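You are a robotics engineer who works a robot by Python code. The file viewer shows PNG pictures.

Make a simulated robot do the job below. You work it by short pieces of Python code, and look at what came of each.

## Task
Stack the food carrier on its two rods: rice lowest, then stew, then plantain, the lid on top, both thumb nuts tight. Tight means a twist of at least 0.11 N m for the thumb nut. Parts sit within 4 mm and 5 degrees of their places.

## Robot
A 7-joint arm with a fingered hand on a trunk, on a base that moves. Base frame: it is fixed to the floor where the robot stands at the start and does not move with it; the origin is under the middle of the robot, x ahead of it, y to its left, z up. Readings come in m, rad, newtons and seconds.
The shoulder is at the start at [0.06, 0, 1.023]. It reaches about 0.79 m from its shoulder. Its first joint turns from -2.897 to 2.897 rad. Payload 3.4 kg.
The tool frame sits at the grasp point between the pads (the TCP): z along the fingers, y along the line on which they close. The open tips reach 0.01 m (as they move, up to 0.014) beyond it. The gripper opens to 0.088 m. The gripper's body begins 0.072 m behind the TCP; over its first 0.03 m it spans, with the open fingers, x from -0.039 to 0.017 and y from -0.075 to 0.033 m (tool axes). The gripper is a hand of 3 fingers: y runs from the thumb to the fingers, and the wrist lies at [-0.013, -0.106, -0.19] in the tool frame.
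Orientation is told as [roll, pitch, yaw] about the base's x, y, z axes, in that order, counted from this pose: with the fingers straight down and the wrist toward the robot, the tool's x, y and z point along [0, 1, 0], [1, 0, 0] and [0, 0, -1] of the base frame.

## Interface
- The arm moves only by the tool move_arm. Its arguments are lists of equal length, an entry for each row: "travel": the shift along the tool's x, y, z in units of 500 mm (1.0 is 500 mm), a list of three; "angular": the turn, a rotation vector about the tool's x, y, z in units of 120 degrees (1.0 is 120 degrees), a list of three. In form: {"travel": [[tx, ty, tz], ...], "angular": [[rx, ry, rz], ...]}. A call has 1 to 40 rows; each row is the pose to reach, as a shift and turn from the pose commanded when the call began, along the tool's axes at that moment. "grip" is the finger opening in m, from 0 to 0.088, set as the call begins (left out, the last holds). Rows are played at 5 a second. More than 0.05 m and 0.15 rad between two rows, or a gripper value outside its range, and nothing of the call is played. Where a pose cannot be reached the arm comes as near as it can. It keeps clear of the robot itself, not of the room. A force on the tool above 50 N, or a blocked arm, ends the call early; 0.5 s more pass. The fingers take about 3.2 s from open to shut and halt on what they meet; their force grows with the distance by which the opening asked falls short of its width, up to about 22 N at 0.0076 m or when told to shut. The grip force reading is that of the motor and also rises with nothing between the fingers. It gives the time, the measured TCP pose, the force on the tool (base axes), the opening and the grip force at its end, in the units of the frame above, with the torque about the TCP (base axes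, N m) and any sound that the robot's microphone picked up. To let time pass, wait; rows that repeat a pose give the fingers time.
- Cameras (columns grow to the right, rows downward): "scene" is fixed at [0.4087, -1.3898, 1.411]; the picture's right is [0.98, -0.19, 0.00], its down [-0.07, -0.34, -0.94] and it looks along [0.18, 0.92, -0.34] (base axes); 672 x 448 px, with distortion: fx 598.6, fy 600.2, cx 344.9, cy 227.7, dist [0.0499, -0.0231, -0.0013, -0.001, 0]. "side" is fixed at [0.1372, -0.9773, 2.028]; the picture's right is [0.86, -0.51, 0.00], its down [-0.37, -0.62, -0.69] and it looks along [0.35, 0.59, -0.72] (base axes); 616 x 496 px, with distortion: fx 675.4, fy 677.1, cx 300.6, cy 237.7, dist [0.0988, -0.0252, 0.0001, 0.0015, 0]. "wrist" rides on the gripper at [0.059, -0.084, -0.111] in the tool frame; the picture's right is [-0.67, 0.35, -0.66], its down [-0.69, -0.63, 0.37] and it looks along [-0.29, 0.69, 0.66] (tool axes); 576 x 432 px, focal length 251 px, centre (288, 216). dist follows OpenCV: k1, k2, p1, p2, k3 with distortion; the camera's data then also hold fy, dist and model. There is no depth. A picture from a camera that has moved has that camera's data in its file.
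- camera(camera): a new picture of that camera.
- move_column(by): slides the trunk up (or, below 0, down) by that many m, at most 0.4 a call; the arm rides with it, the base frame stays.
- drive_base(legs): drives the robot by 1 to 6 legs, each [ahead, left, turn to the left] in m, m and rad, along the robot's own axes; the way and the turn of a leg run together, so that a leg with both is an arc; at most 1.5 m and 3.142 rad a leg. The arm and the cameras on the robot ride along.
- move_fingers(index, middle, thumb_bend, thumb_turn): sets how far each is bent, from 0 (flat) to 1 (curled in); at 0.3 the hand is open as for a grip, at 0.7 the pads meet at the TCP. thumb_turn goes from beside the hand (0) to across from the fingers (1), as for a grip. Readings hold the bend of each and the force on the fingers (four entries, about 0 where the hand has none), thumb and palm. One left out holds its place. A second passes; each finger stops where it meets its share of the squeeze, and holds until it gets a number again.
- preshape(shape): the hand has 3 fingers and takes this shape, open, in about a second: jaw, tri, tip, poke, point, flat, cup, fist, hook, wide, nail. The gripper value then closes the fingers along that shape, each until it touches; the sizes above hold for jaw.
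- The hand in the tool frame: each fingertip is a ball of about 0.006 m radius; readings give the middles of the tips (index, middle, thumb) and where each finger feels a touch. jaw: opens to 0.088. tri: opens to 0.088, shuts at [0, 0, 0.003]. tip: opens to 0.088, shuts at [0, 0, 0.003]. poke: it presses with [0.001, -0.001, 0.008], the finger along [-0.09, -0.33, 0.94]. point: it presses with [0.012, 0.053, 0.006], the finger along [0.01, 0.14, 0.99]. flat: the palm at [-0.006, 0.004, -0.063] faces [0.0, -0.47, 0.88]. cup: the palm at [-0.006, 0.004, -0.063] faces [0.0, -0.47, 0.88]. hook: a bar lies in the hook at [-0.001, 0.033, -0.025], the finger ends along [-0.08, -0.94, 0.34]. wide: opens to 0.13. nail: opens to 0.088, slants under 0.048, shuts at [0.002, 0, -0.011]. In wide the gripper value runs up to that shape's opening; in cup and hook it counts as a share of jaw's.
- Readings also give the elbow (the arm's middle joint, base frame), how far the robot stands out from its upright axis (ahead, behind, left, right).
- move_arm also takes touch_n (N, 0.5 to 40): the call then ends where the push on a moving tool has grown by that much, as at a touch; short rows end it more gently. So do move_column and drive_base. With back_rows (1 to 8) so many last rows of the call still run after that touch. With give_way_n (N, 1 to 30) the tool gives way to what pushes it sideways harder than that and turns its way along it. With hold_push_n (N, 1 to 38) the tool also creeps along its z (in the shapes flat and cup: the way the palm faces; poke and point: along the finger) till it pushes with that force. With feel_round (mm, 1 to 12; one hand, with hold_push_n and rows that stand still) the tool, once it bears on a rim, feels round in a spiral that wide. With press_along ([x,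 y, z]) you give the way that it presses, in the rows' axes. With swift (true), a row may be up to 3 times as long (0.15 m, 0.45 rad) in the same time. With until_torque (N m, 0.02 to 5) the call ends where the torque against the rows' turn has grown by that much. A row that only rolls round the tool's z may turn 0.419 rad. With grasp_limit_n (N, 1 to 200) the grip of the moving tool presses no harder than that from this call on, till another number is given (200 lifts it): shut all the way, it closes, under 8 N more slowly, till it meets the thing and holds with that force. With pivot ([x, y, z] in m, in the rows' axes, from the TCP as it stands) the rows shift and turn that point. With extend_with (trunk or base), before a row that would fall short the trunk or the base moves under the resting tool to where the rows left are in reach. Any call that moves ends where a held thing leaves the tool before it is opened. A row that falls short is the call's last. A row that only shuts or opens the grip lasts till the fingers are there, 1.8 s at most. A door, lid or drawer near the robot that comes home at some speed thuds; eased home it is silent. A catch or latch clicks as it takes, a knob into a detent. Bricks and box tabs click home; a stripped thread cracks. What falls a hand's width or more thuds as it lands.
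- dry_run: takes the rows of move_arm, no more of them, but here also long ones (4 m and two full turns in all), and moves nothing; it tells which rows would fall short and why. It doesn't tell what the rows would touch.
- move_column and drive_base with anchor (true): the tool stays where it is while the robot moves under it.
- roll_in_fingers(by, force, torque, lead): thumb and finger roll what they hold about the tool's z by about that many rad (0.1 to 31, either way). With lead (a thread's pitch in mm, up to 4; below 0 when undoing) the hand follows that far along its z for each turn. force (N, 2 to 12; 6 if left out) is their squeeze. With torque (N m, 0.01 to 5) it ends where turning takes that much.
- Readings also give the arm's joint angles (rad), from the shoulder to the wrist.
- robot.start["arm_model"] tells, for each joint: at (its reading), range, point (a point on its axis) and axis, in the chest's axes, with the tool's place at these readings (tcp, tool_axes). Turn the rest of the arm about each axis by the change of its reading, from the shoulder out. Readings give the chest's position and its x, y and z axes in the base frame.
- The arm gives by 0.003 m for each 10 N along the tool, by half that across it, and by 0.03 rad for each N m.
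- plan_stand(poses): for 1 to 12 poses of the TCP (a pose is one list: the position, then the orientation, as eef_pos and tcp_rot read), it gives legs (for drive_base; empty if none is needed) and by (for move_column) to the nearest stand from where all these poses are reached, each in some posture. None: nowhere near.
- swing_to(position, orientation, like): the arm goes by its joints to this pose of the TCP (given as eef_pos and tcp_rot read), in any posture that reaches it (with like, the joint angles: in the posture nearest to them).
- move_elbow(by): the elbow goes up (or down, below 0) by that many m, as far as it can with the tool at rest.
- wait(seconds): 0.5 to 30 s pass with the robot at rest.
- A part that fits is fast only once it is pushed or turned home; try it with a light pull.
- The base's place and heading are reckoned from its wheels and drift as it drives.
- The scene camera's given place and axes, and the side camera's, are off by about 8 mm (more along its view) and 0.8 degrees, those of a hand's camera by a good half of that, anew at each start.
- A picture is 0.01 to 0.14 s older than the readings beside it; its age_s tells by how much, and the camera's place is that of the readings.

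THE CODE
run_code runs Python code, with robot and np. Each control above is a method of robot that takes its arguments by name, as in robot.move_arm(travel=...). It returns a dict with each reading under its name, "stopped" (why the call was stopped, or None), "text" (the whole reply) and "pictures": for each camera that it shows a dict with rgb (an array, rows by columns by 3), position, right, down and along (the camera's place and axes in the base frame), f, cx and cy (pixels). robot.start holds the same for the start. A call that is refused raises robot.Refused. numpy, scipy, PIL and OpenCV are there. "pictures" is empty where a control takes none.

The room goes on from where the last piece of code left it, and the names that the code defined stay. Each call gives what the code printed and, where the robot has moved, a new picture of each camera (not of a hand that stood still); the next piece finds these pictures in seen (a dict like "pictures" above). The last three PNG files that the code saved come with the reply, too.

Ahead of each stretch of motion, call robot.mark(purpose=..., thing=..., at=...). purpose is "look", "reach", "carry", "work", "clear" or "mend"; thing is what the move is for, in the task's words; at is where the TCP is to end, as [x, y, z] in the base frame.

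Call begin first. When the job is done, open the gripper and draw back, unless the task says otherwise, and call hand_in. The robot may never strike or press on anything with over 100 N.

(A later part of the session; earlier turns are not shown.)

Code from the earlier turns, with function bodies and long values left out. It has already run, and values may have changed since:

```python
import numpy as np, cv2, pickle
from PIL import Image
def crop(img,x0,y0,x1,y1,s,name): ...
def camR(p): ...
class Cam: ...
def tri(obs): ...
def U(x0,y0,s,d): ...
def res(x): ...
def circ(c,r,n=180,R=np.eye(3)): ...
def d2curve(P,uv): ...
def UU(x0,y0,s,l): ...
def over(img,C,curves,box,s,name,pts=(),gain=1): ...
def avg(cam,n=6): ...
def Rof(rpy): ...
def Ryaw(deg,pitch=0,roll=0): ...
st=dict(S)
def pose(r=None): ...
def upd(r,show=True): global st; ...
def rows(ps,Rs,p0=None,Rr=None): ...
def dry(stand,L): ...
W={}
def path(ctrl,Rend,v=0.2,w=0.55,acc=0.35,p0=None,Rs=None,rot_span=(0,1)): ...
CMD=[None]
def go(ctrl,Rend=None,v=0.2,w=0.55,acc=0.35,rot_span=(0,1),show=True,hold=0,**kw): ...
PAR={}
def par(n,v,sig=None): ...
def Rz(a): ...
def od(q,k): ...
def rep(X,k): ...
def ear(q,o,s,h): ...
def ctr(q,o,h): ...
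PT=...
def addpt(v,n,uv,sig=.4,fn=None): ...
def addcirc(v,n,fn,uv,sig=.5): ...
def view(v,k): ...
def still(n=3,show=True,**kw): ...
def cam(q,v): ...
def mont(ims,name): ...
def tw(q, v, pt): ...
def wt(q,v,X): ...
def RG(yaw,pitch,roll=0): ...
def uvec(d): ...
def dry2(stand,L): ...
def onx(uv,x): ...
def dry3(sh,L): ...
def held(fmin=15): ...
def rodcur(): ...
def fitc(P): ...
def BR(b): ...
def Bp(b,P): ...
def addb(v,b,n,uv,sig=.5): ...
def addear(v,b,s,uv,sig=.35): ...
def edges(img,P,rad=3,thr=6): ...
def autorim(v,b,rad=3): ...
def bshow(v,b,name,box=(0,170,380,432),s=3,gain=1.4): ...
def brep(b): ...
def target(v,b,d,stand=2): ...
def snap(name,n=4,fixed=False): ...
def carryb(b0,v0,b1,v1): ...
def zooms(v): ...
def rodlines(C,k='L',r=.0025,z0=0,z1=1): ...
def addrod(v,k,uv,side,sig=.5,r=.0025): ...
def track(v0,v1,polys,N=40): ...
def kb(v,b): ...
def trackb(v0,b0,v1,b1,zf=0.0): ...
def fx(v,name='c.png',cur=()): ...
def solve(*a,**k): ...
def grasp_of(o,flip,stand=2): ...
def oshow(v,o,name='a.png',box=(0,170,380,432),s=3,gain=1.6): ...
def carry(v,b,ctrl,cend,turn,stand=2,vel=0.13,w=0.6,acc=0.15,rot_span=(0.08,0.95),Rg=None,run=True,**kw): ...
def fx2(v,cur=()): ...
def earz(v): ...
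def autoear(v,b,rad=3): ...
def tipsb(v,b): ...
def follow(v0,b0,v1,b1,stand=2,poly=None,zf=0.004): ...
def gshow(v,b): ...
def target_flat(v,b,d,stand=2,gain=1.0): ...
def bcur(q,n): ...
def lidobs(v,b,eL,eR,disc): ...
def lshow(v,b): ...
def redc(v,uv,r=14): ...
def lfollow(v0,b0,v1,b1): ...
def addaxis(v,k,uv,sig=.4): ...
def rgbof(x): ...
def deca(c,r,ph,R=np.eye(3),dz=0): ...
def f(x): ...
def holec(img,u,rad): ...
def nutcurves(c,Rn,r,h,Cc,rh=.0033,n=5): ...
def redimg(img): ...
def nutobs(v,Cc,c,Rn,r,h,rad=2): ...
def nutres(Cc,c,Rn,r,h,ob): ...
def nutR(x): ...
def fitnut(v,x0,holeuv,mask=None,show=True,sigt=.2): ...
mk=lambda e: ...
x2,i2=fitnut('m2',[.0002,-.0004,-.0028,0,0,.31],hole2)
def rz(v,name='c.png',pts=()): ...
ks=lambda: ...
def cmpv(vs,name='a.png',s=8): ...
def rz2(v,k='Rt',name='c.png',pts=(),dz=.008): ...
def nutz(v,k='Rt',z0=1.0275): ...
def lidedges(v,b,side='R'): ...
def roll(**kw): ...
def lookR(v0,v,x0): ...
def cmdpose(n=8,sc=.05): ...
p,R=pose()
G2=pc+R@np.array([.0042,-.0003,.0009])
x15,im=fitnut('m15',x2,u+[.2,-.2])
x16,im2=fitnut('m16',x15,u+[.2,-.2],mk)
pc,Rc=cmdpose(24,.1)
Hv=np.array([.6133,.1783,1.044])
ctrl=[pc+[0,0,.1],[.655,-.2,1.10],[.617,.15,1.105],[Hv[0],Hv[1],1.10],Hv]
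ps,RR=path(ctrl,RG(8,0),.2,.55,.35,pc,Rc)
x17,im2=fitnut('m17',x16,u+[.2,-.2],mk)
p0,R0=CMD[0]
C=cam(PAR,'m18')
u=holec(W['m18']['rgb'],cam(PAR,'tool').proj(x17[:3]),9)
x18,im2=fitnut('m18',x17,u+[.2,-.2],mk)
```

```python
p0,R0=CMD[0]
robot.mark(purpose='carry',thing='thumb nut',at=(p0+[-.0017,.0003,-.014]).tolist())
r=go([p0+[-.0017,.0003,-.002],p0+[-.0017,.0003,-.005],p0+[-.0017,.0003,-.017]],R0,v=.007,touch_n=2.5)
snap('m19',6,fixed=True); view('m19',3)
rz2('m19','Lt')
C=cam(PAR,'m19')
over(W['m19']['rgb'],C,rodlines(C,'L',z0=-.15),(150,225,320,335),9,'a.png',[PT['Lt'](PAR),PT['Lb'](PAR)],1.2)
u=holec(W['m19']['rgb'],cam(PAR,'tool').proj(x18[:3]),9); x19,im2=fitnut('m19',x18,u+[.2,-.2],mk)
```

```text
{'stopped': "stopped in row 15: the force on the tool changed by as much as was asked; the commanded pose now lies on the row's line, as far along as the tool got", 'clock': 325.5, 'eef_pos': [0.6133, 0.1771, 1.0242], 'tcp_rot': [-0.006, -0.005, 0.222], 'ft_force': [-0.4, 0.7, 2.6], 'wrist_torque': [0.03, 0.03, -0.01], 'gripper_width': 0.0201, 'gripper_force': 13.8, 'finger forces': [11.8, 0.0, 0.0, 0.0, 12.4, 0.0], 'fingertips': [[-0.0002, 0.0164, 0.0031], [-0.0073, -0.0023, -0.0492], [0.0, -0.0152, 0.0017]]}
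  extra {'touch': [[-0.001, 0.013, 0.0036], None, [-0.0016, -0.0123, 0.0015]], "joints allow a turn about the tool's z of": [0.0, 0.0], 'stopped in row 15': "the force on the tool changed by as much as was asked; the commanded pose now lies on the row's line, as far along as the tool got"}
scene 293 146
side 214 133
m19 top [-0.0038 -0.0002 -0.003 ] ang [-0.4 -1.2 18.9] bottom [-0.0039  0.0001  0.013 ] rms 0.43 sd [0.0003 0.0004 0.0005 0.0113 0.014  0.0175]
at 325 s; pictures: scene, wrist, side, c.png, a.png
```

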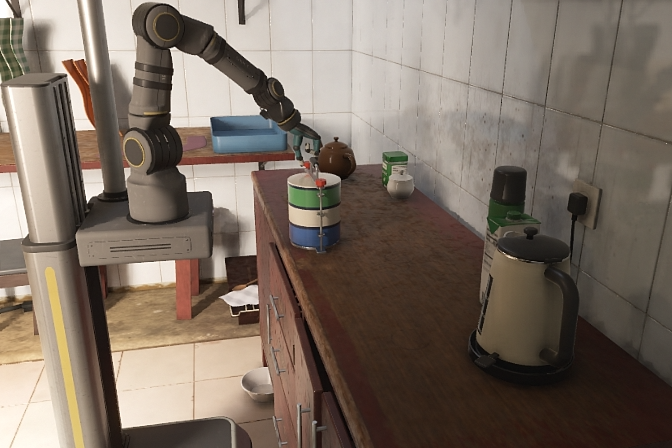

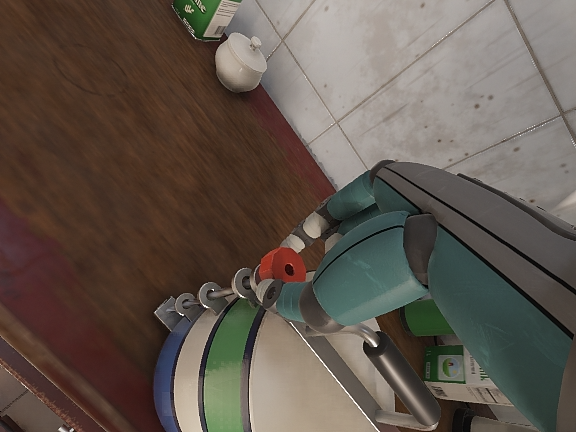

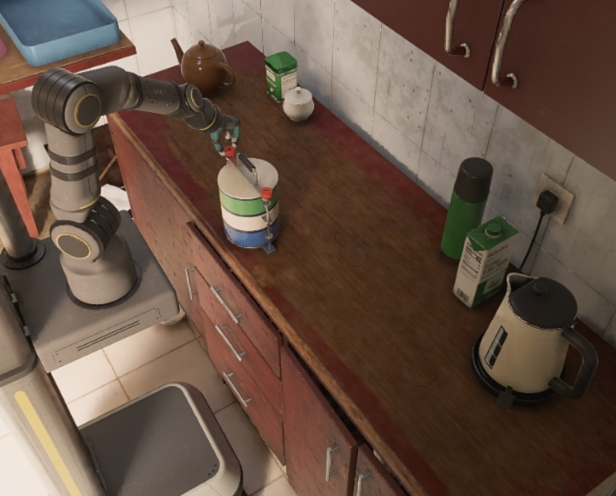

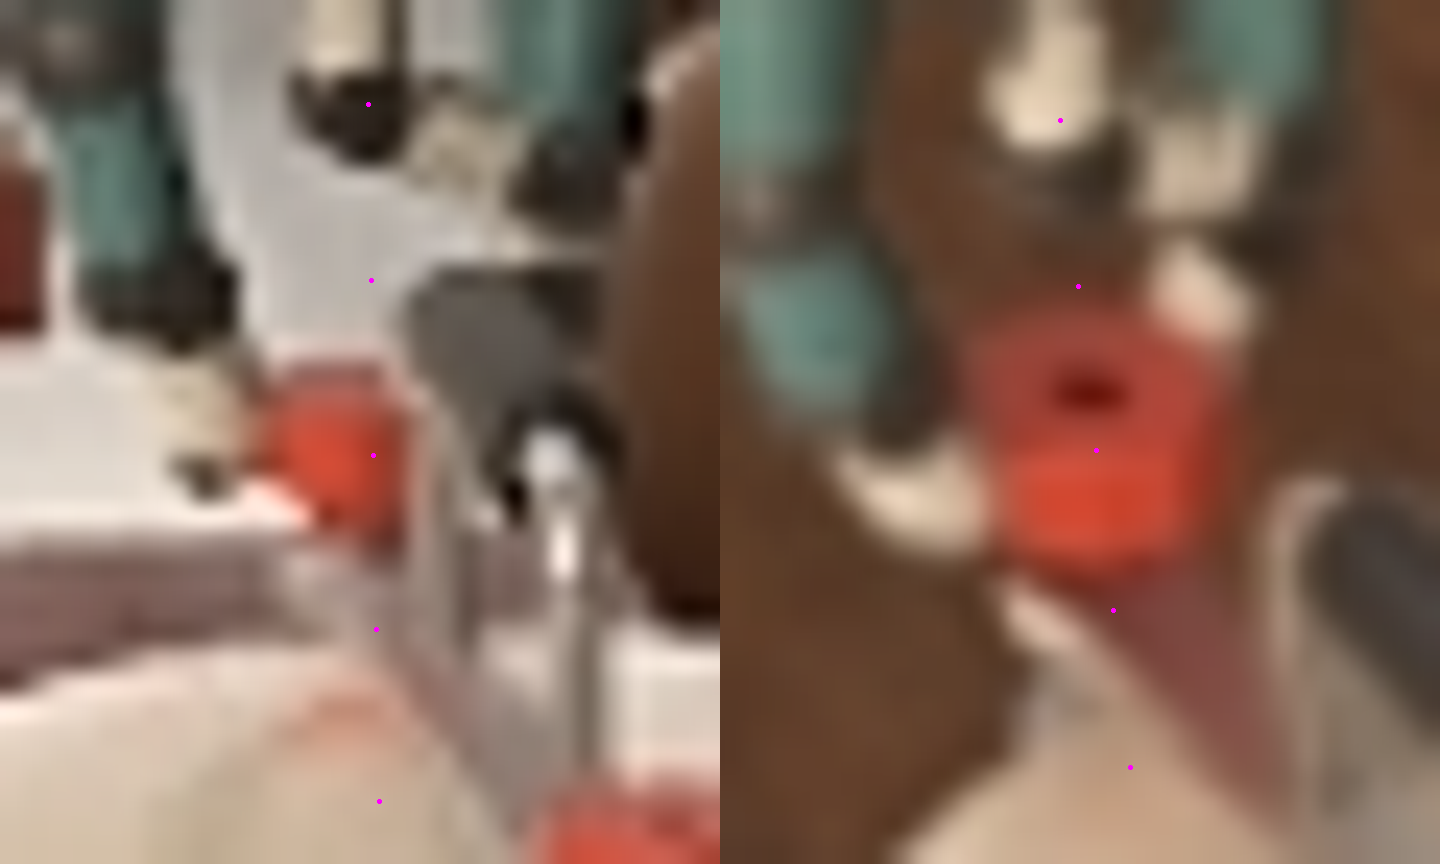

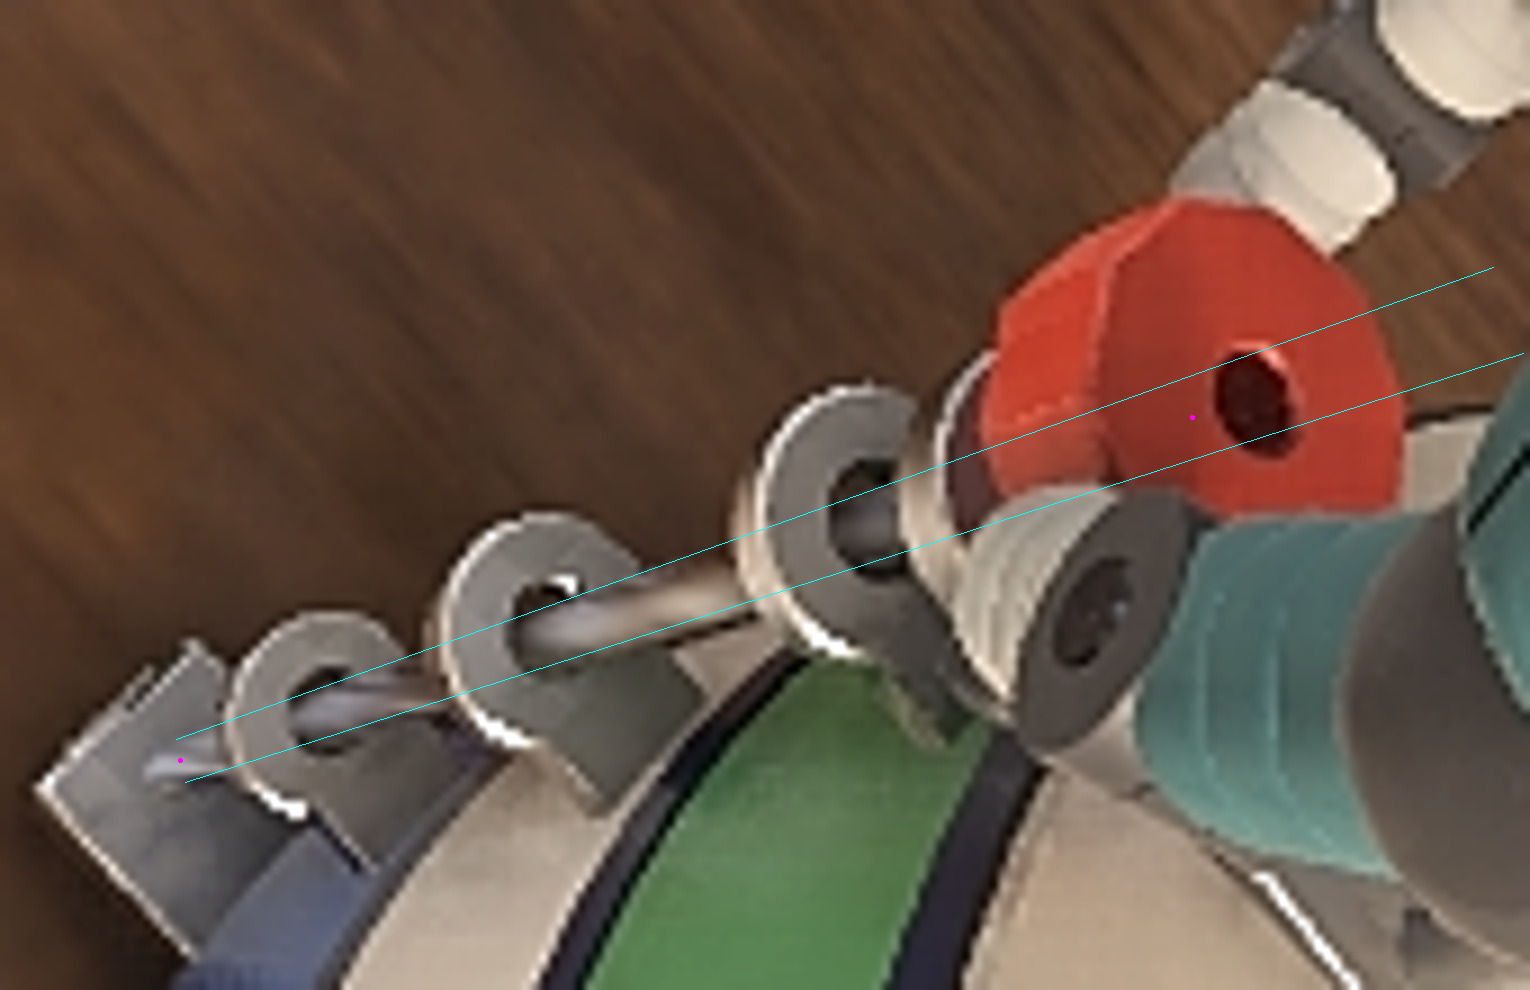

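```python
pc,Rc=cmdpose(12,.06); p,R=pose(); CMD[0]=(pc,Rc)
robot.mark(purpose='work',thing='thumb nut',at=(p+R@np.array([-.003,0,.005])).tolist())
r=go([pc+R@np.array([-.003,0,0.0])],Rc,v=.006,grip=.030); CMD[0]=None
assert r['stopped'] is None
snap('m20'); view('m20',3)
def nutnow(v,x0,mask=lambda e:(e[:,1]>284)):
    u=holec(W[v]['rgb'],cam(PAR,'tool').proj(np.array(x0[:3])),9); return fitnut(v,x0,u+[.2,-.2],mask)
x20,im=nutnow('m20',[-.001,0,-.003,0,0,.33]); im.save('b.png')
assert abs(x20[0])<.0025 and abs(x20[1])<.003 and abs(x20[2]+.003)<.002
r=roll(by=18,lead=1.5,torque=0.17)
snap('m21',6,fixed=True); view('m21',3); rz2('m21','Lt')
x21,im=nutnow('m21',x20); im.save('b.png')
C=cam(PAR,'m21'); over(W['m21']['rgb'],C,[],(150,215,320,335),9,'a.png',[PT['Lt'](PAR),PT['Lb'](PAR)],1.2)
```

```text
cmd [0.6141 0.1779 1.0244] minus meas [0.0008 0.0008 0.0002] rot diff [ 0.0028  0.006  -0.2218] rms 0.0006153671311640072
{'stopped': None, 'clock': 327.7, 'eef_pos': [0.6161, 0.1755, 1.0251], 'tcp_rot': [-0.006, -0.003, 0.222], 'ft_force': [0.3, 0.3, -0.1], 'wrist_torque': [-0.01, -0.02, 0.03], 'gripper_width': 0.0296, 'gripper_force': 0.0, 'finger forces': [0.1, 0.0, 0.0, 0.0, 0.0, 0.0], 'fingertips': [[0.0001, 0.0208, 0.0023], [-0.0071, -0.0028, -0.0402], [-0.0001, -0.0212, 0.0027]]}
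  extra {"joints allow a turn about the tool's z of": [0.0, 0.0]}
m20 top [-0.0016 -0.0012 -0.0024] ang [-0.3  0.2 17.1] bottom [-0.0017 -0.0012  0.0136] rms 0.31 sd [0.0002 0.0003 0.0004 0.0132 0.0126 0.0179]
clock: 383.2
eef_pos: [0.6158, 0.1757, 1.0202]
tcp_rot: [-0.006, -0.003, 0.222]
ft_force: [0.6, -0.4, -1.0]
mean force: [-0.02, 0.73, 0.06]
wrist_torque: [-0.02, 0.01, 0.01]
gripper_width: 0.0292
gripper_force: 0.0
finger forces: [0.0, 0.1, 0.1, 0.1, 0.1, 0.0]
fingertips: [[0.008, 0.0188, 0.0034], [-0.0071, -0.0028, -0.0402], [-0.0071, -0.0213, 0.003]]
joint angles: [0.735, 0.059, 1.211, 2.211, -0.649, 0.335, 0.789]
fingers rolled: 18.012
strokes: 27
stopped None
scene 293 146
side 214 133
m21 top [-0.0015 -0.0013 -0.0028] ang [ 0.5  0.  22.6] bottom [-0.0014 -0.0013  0.0132] rms 0.29 sd [0.0002 0.0005 0.0007 0.0172 0.0156 0.0191]
at 383 s; pictures: scene, wrist, side, c.png, b.png, a.png
```

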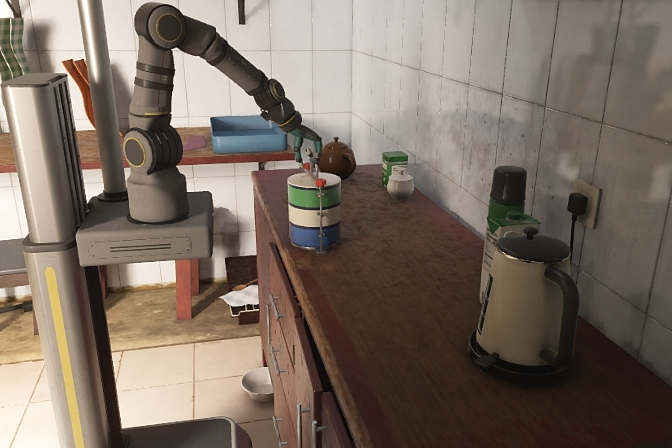

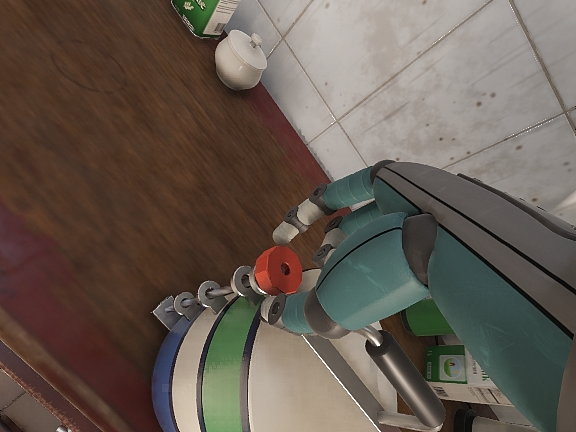

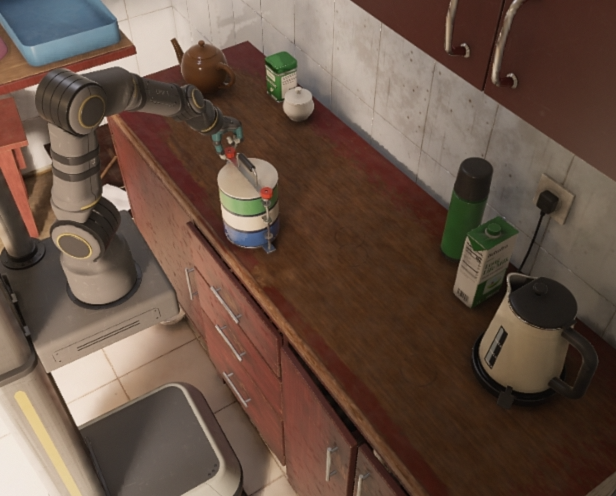

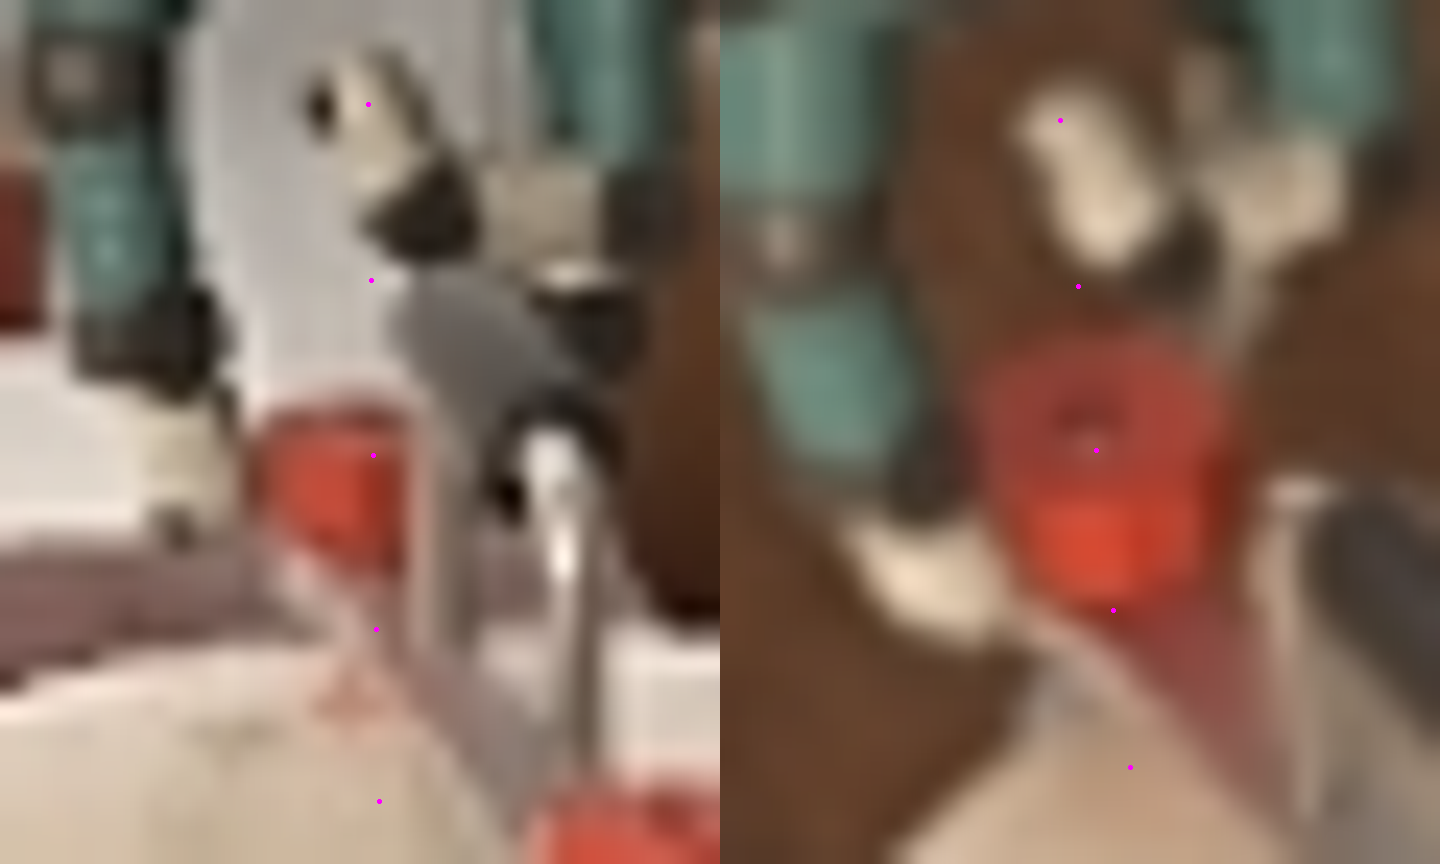

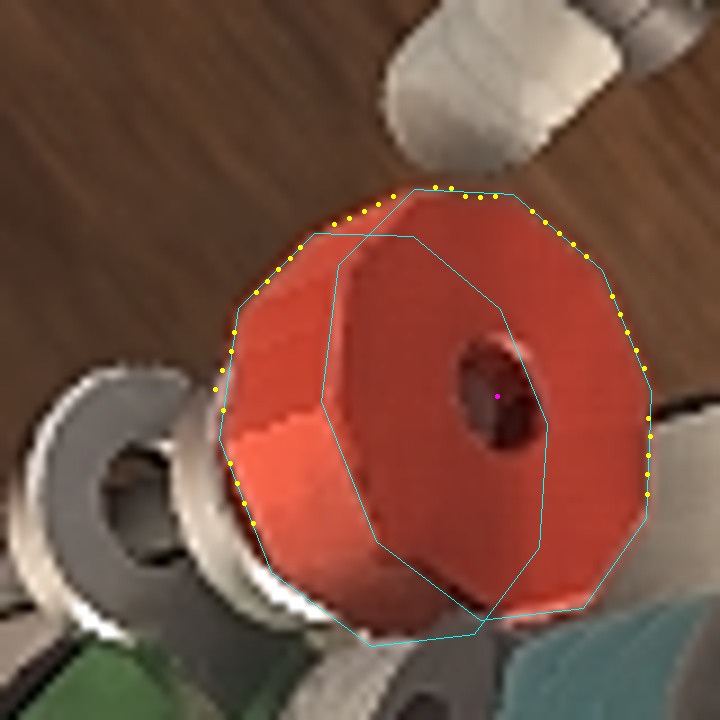

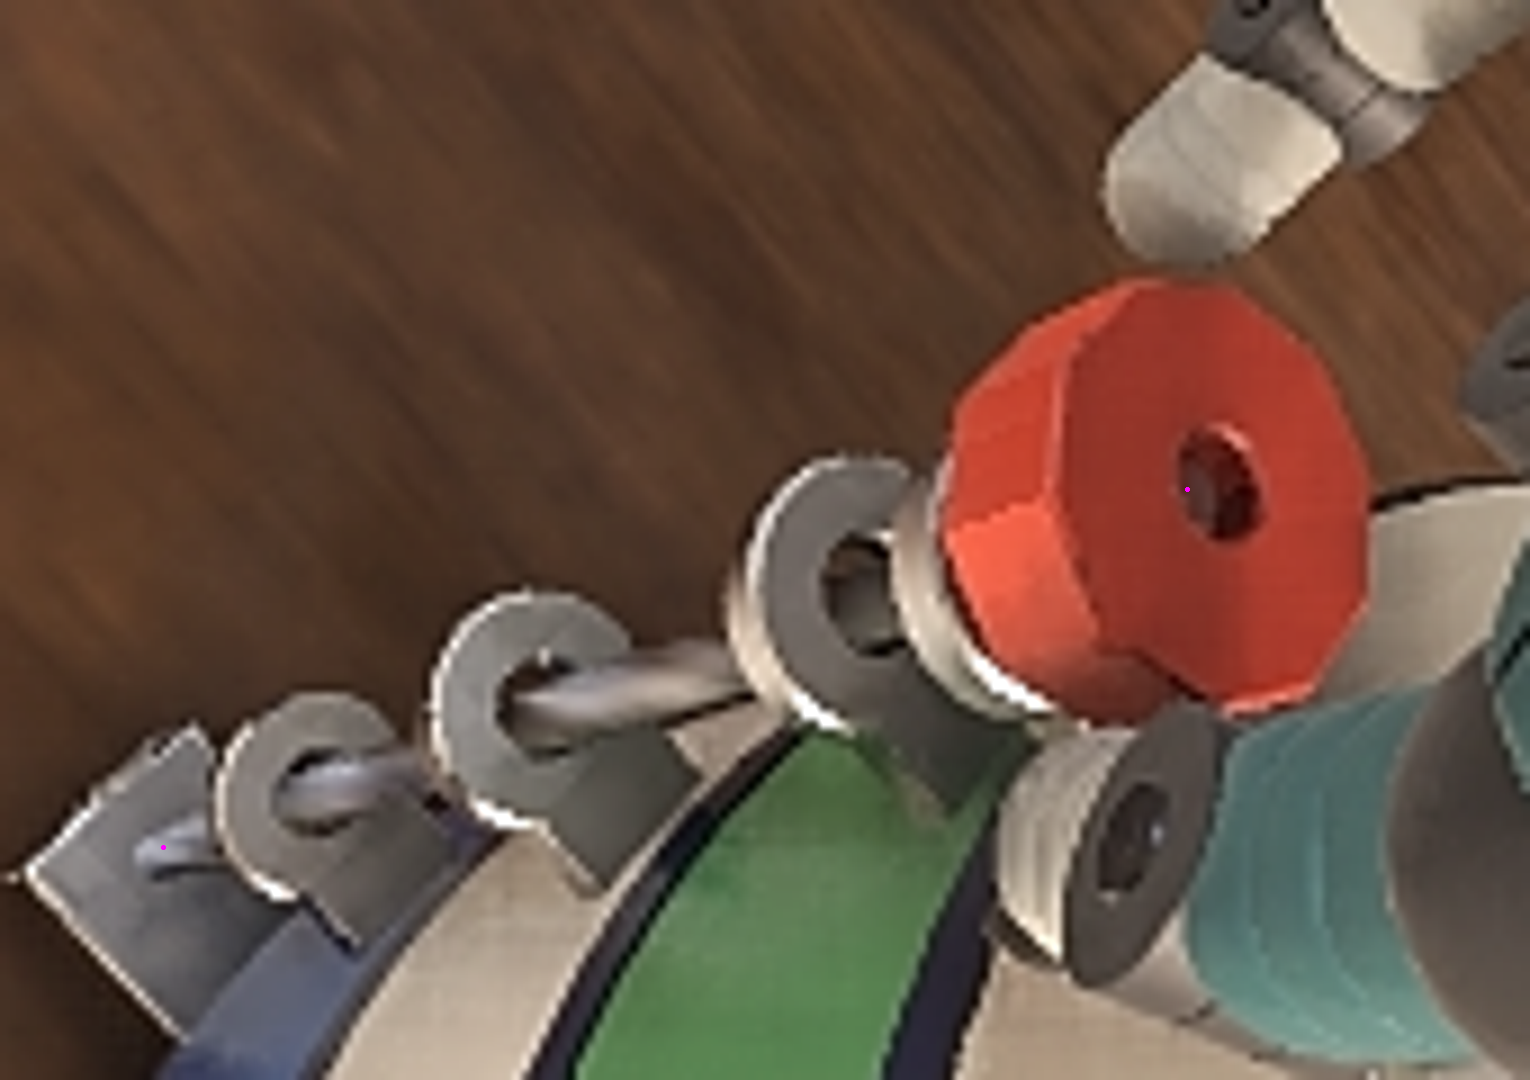

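```python
p,R=pose()
robot.mark(purpose='work',thing='thumb nut',at=(p+[0,0,-.0007]).tolist())
r=roll(by=6.3,lead=1.5,torque=0.17,force=10)
snap('m22',6,fixed=True); view('m22',3)
x22,im=nutnow('m22',x21); im.save('b.png')
C=cam(PAR,'m22'); over(W['m22']['rgb'],C,[],(150,215,320,335),9,'c.png',[PT['Lt'](PAR),PT['Lb'](PAR)],1.2)
cmpv(['m21','m22'],s=10)
```

```text
clock: 418.0
eef_pos: [0.6309, 0.1753, 1.0186]
tcp_rot: [0.008, 0.002, -1.815]
ft_force: [3.0, 3.1, -1.8]
mean force: [2.26, -0.38, 0.1]
wrist_torque: [-0.03, -0.03, -0.04]
gripper_width: 0.0003
gripper_force: 22.4
finger forces: [0.0, 0.0, 0.0, 0.0, 0.1, 0.1]
fingertips: [[0.0025, -0.0029, 0.0001], [-0.008, -0.0039, -0.0428], [-0.0044, -0.002, 0.0008]]
joint angles: [-0.206, 0.733, 0.604, 1.325, -0.719, 1.78, 2.676]
fingers rolled: 4.625
strokes: 8
stopped: the grip shut on nothing
stopped the grip shut on nothing
m22 top [ 0.0024 -0.0065 -0.016 ] ang [ 7.7 21.9 -1.8] bottom [ 0.0045 -0.0124 -0.0013] rms 0.85 sd [0.0004 0.0008 0.001  0.0182 0.0179 0.0595]
at 418 s; pictures: scene, wrist, side, b.png, c.png, a.png
```

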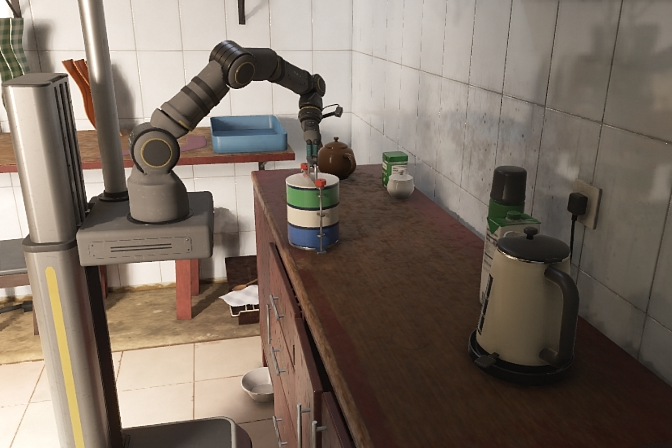

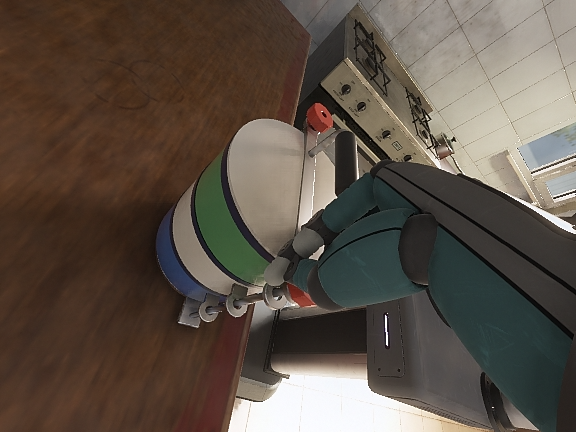

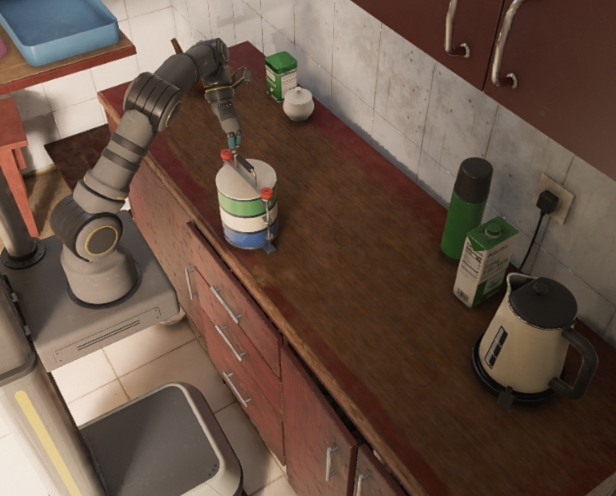

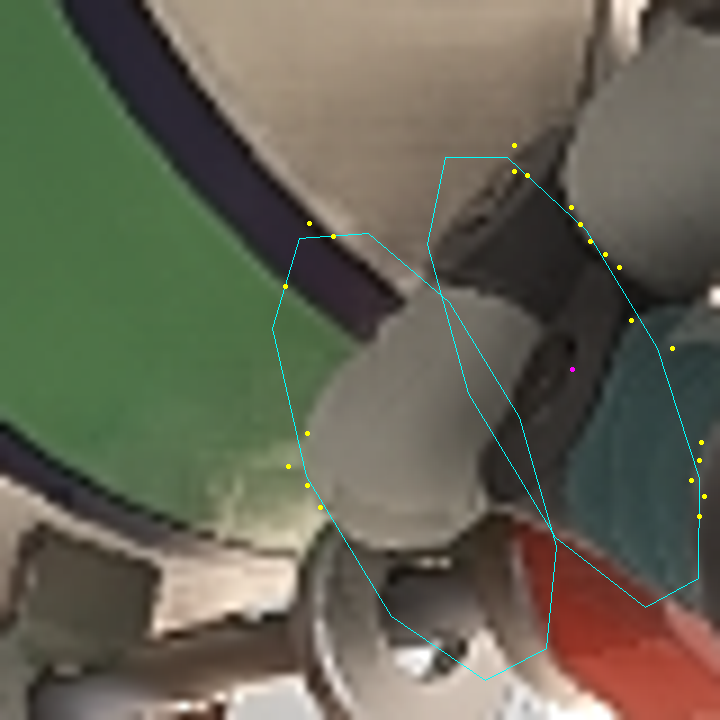

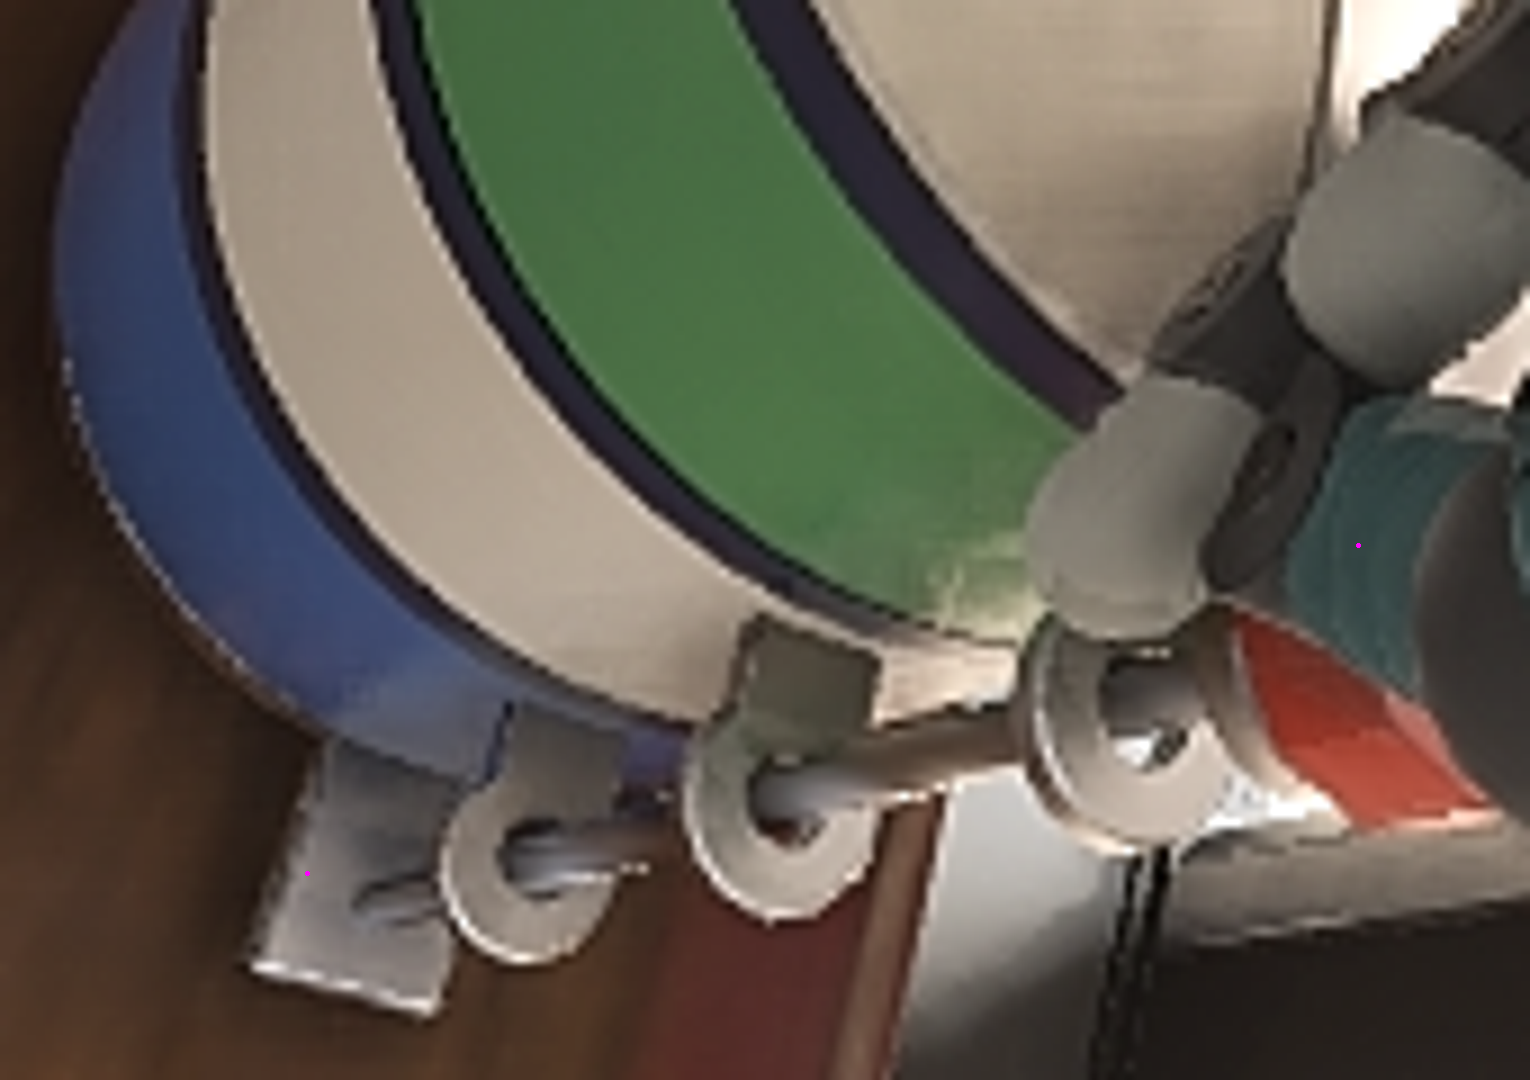

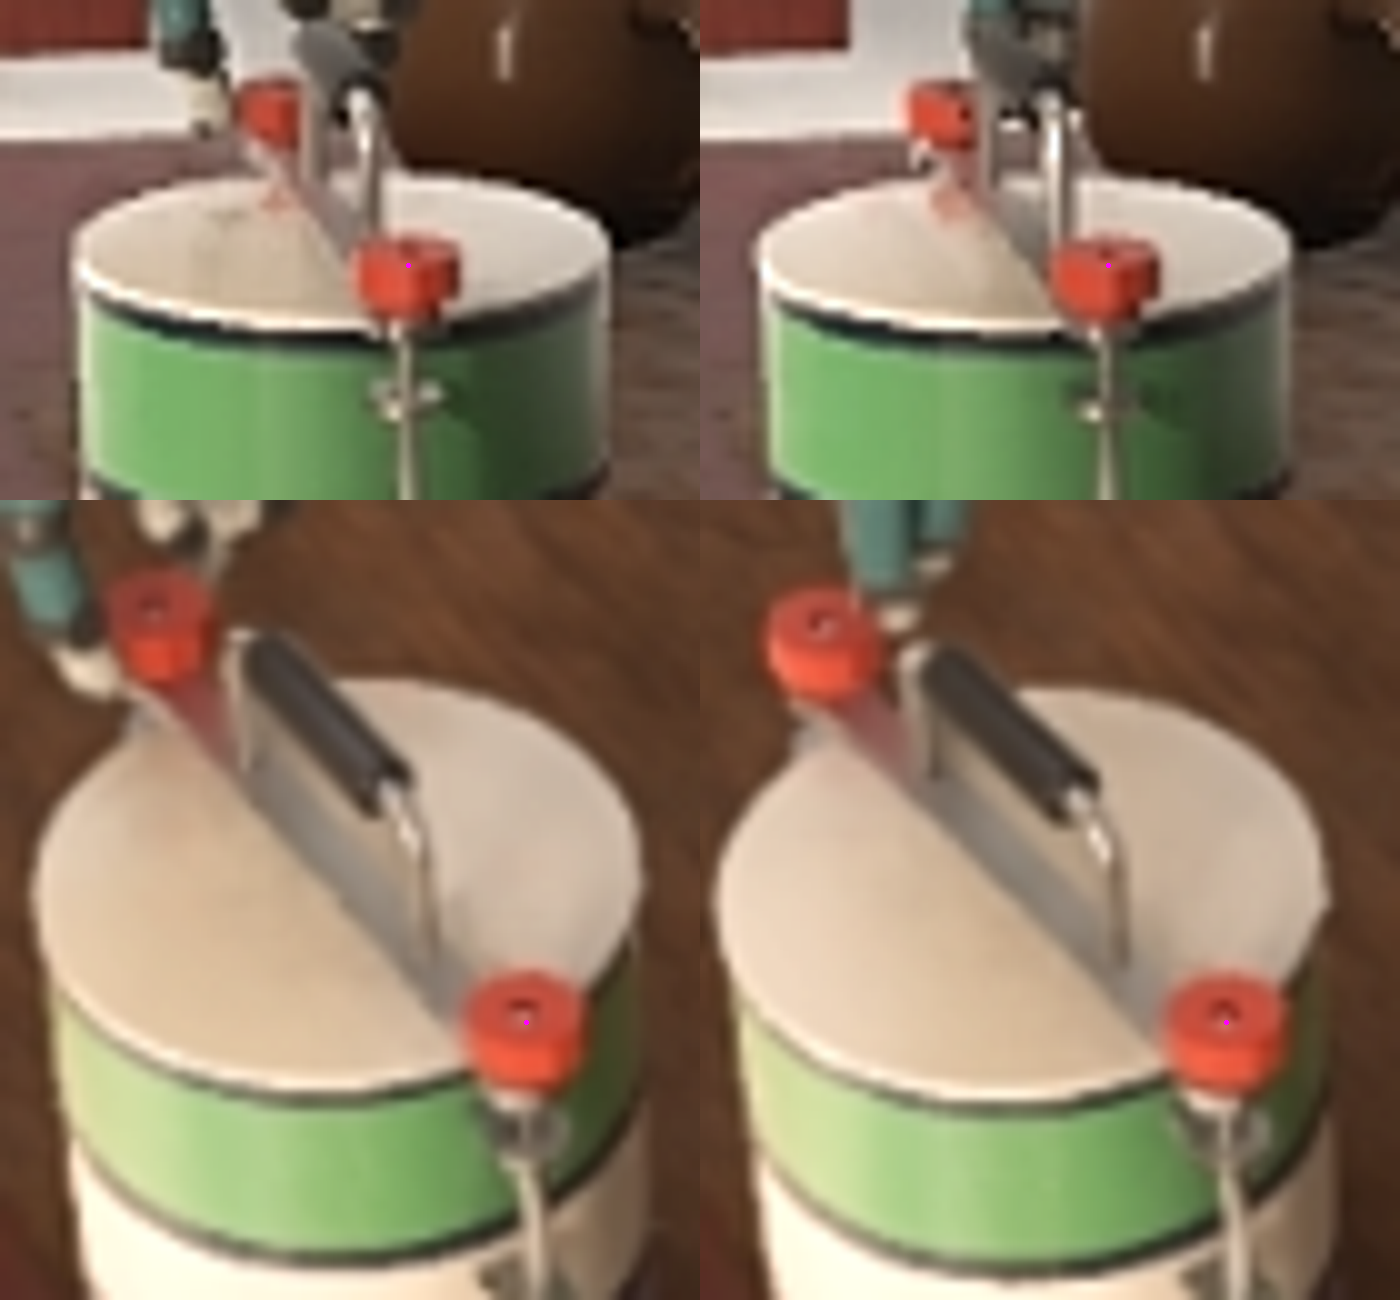

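```python
print(st['text'])
r=robot.wait(seconds=0.6); upd(r,'all')
pc,Rc=cmdpose(16,.04)
snap('m23',6,fixed=True); view('m23',3)
M=Image.new('RGB',(1500,1500))
for i,v in enumerate(('m21','m23')):
    M.paste(over(W[v]['scene']['rgb'],None,[],(255,125,380,260),6,None,[],1.3),(750*i,0))
    M.paste(over(W[v]['side']['rgb'],None,[],(185,115,310,255),5,None,[],1.3),(750*i,810))
M.save('a.png')
over(W['m23']['rgb'],None,[],(140,90,400,345),5,'b.png',[],1.4)
```

```text
clock: 418.0
eef_pos: [0.6309, 0.1753, 1.0186]
tcp_rot: [0.008, 0.002, -1.815]
ft_force: [3.0, 3.1, -1.8]
mean force: [2.26, -0.38, 0.1]
wrist_torque: [-0.03, -0.03, -0.04]
gripper_width: 0.0003
gripper_force: 22.4
shape: tip
bend: [0.73, 0.95, 0.71, 1.0]
finger forces: [0.0, 0.0, 0.0, 0.0, 0.1, 0.1]
fingertips: [[0.0025, -0.0029, 0.0001], [-0.008, -0.0039, -0.0428], [-0.0044, -0.002, 0.0008]]
joint angles: [-0.206, 0.733, 0.604, 1.325, -0.719, 1.78, 2.676]
elbow: [0.426, 0.0655, 1.2913]
trunk travel left (down, up): [-0.588, 0.002]
robot x, y, heading: [0.1803, 0.0058, -0.005]
stands out: [0.55, 0.26, 0.336, 0.271]
chest position: [0.1806, 0.0052, 1.1151]
chest axes: [[1.0, 0.0004, -0.0007], [-0.0004, 1.0, -0.0014], [0.0007, 0.0014, 1.0]]
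fingers rolled: 4.625
strokes: 8
stopped: the grip shut on nothing
clock: 419.1
eef_pos: [0.6285, 0.1728, 1.0193]
tcp_rot: [0.008, 0.002, -1.815]
ft_force: [2.6, 0.8, -0.2]
mean force: [2.76, 0.19, 0.02]
wrist_torque: [0.01, -0.01, 0.01]
gripper_width: 0.0003
gripper_force: 2.9
shape: tip
bend: [0.75, 1.0, 0.75, 1.0]
finger forces: [0.1, 0.1, 0.0, 0.0, 0.1, 0.0]
fingertips: [[0.0036, -0.0075, -0.0016], [-0.0068, -0.0023, -0.0492], [-0.0039, 0.0032, -0.0007]]
joint angles: [-0.204, 0.73, 0.604, 1.326, -0.719, 1.782, 2.676]
elbow: [0.4261, 0.064, 1.2879]
trunk travel left (down, up): [-0.588, 0.002]
robot x, y, heading: [0.1803, 0.0057, -0.005]
stands out: [0.549, 0.26, 0.335, 0.271]
chest position: [0.1801, 0.0047, 1.1152]
chest axes: [[1.0, 0.0003, -0.0003], [-0.0003, 1.0, -0.001], [0.0003, 0.001, 1.0]]
cmd [0.6276 0.1726 1.0202] minus meas [-0.0009 -0.0002  0.0009] rot diff [ 0.0057  0.0008 -0.2195] rms 0.0006507822710816544
at 419 s; pictures: scene, wrist, side, a.png, b.png
```

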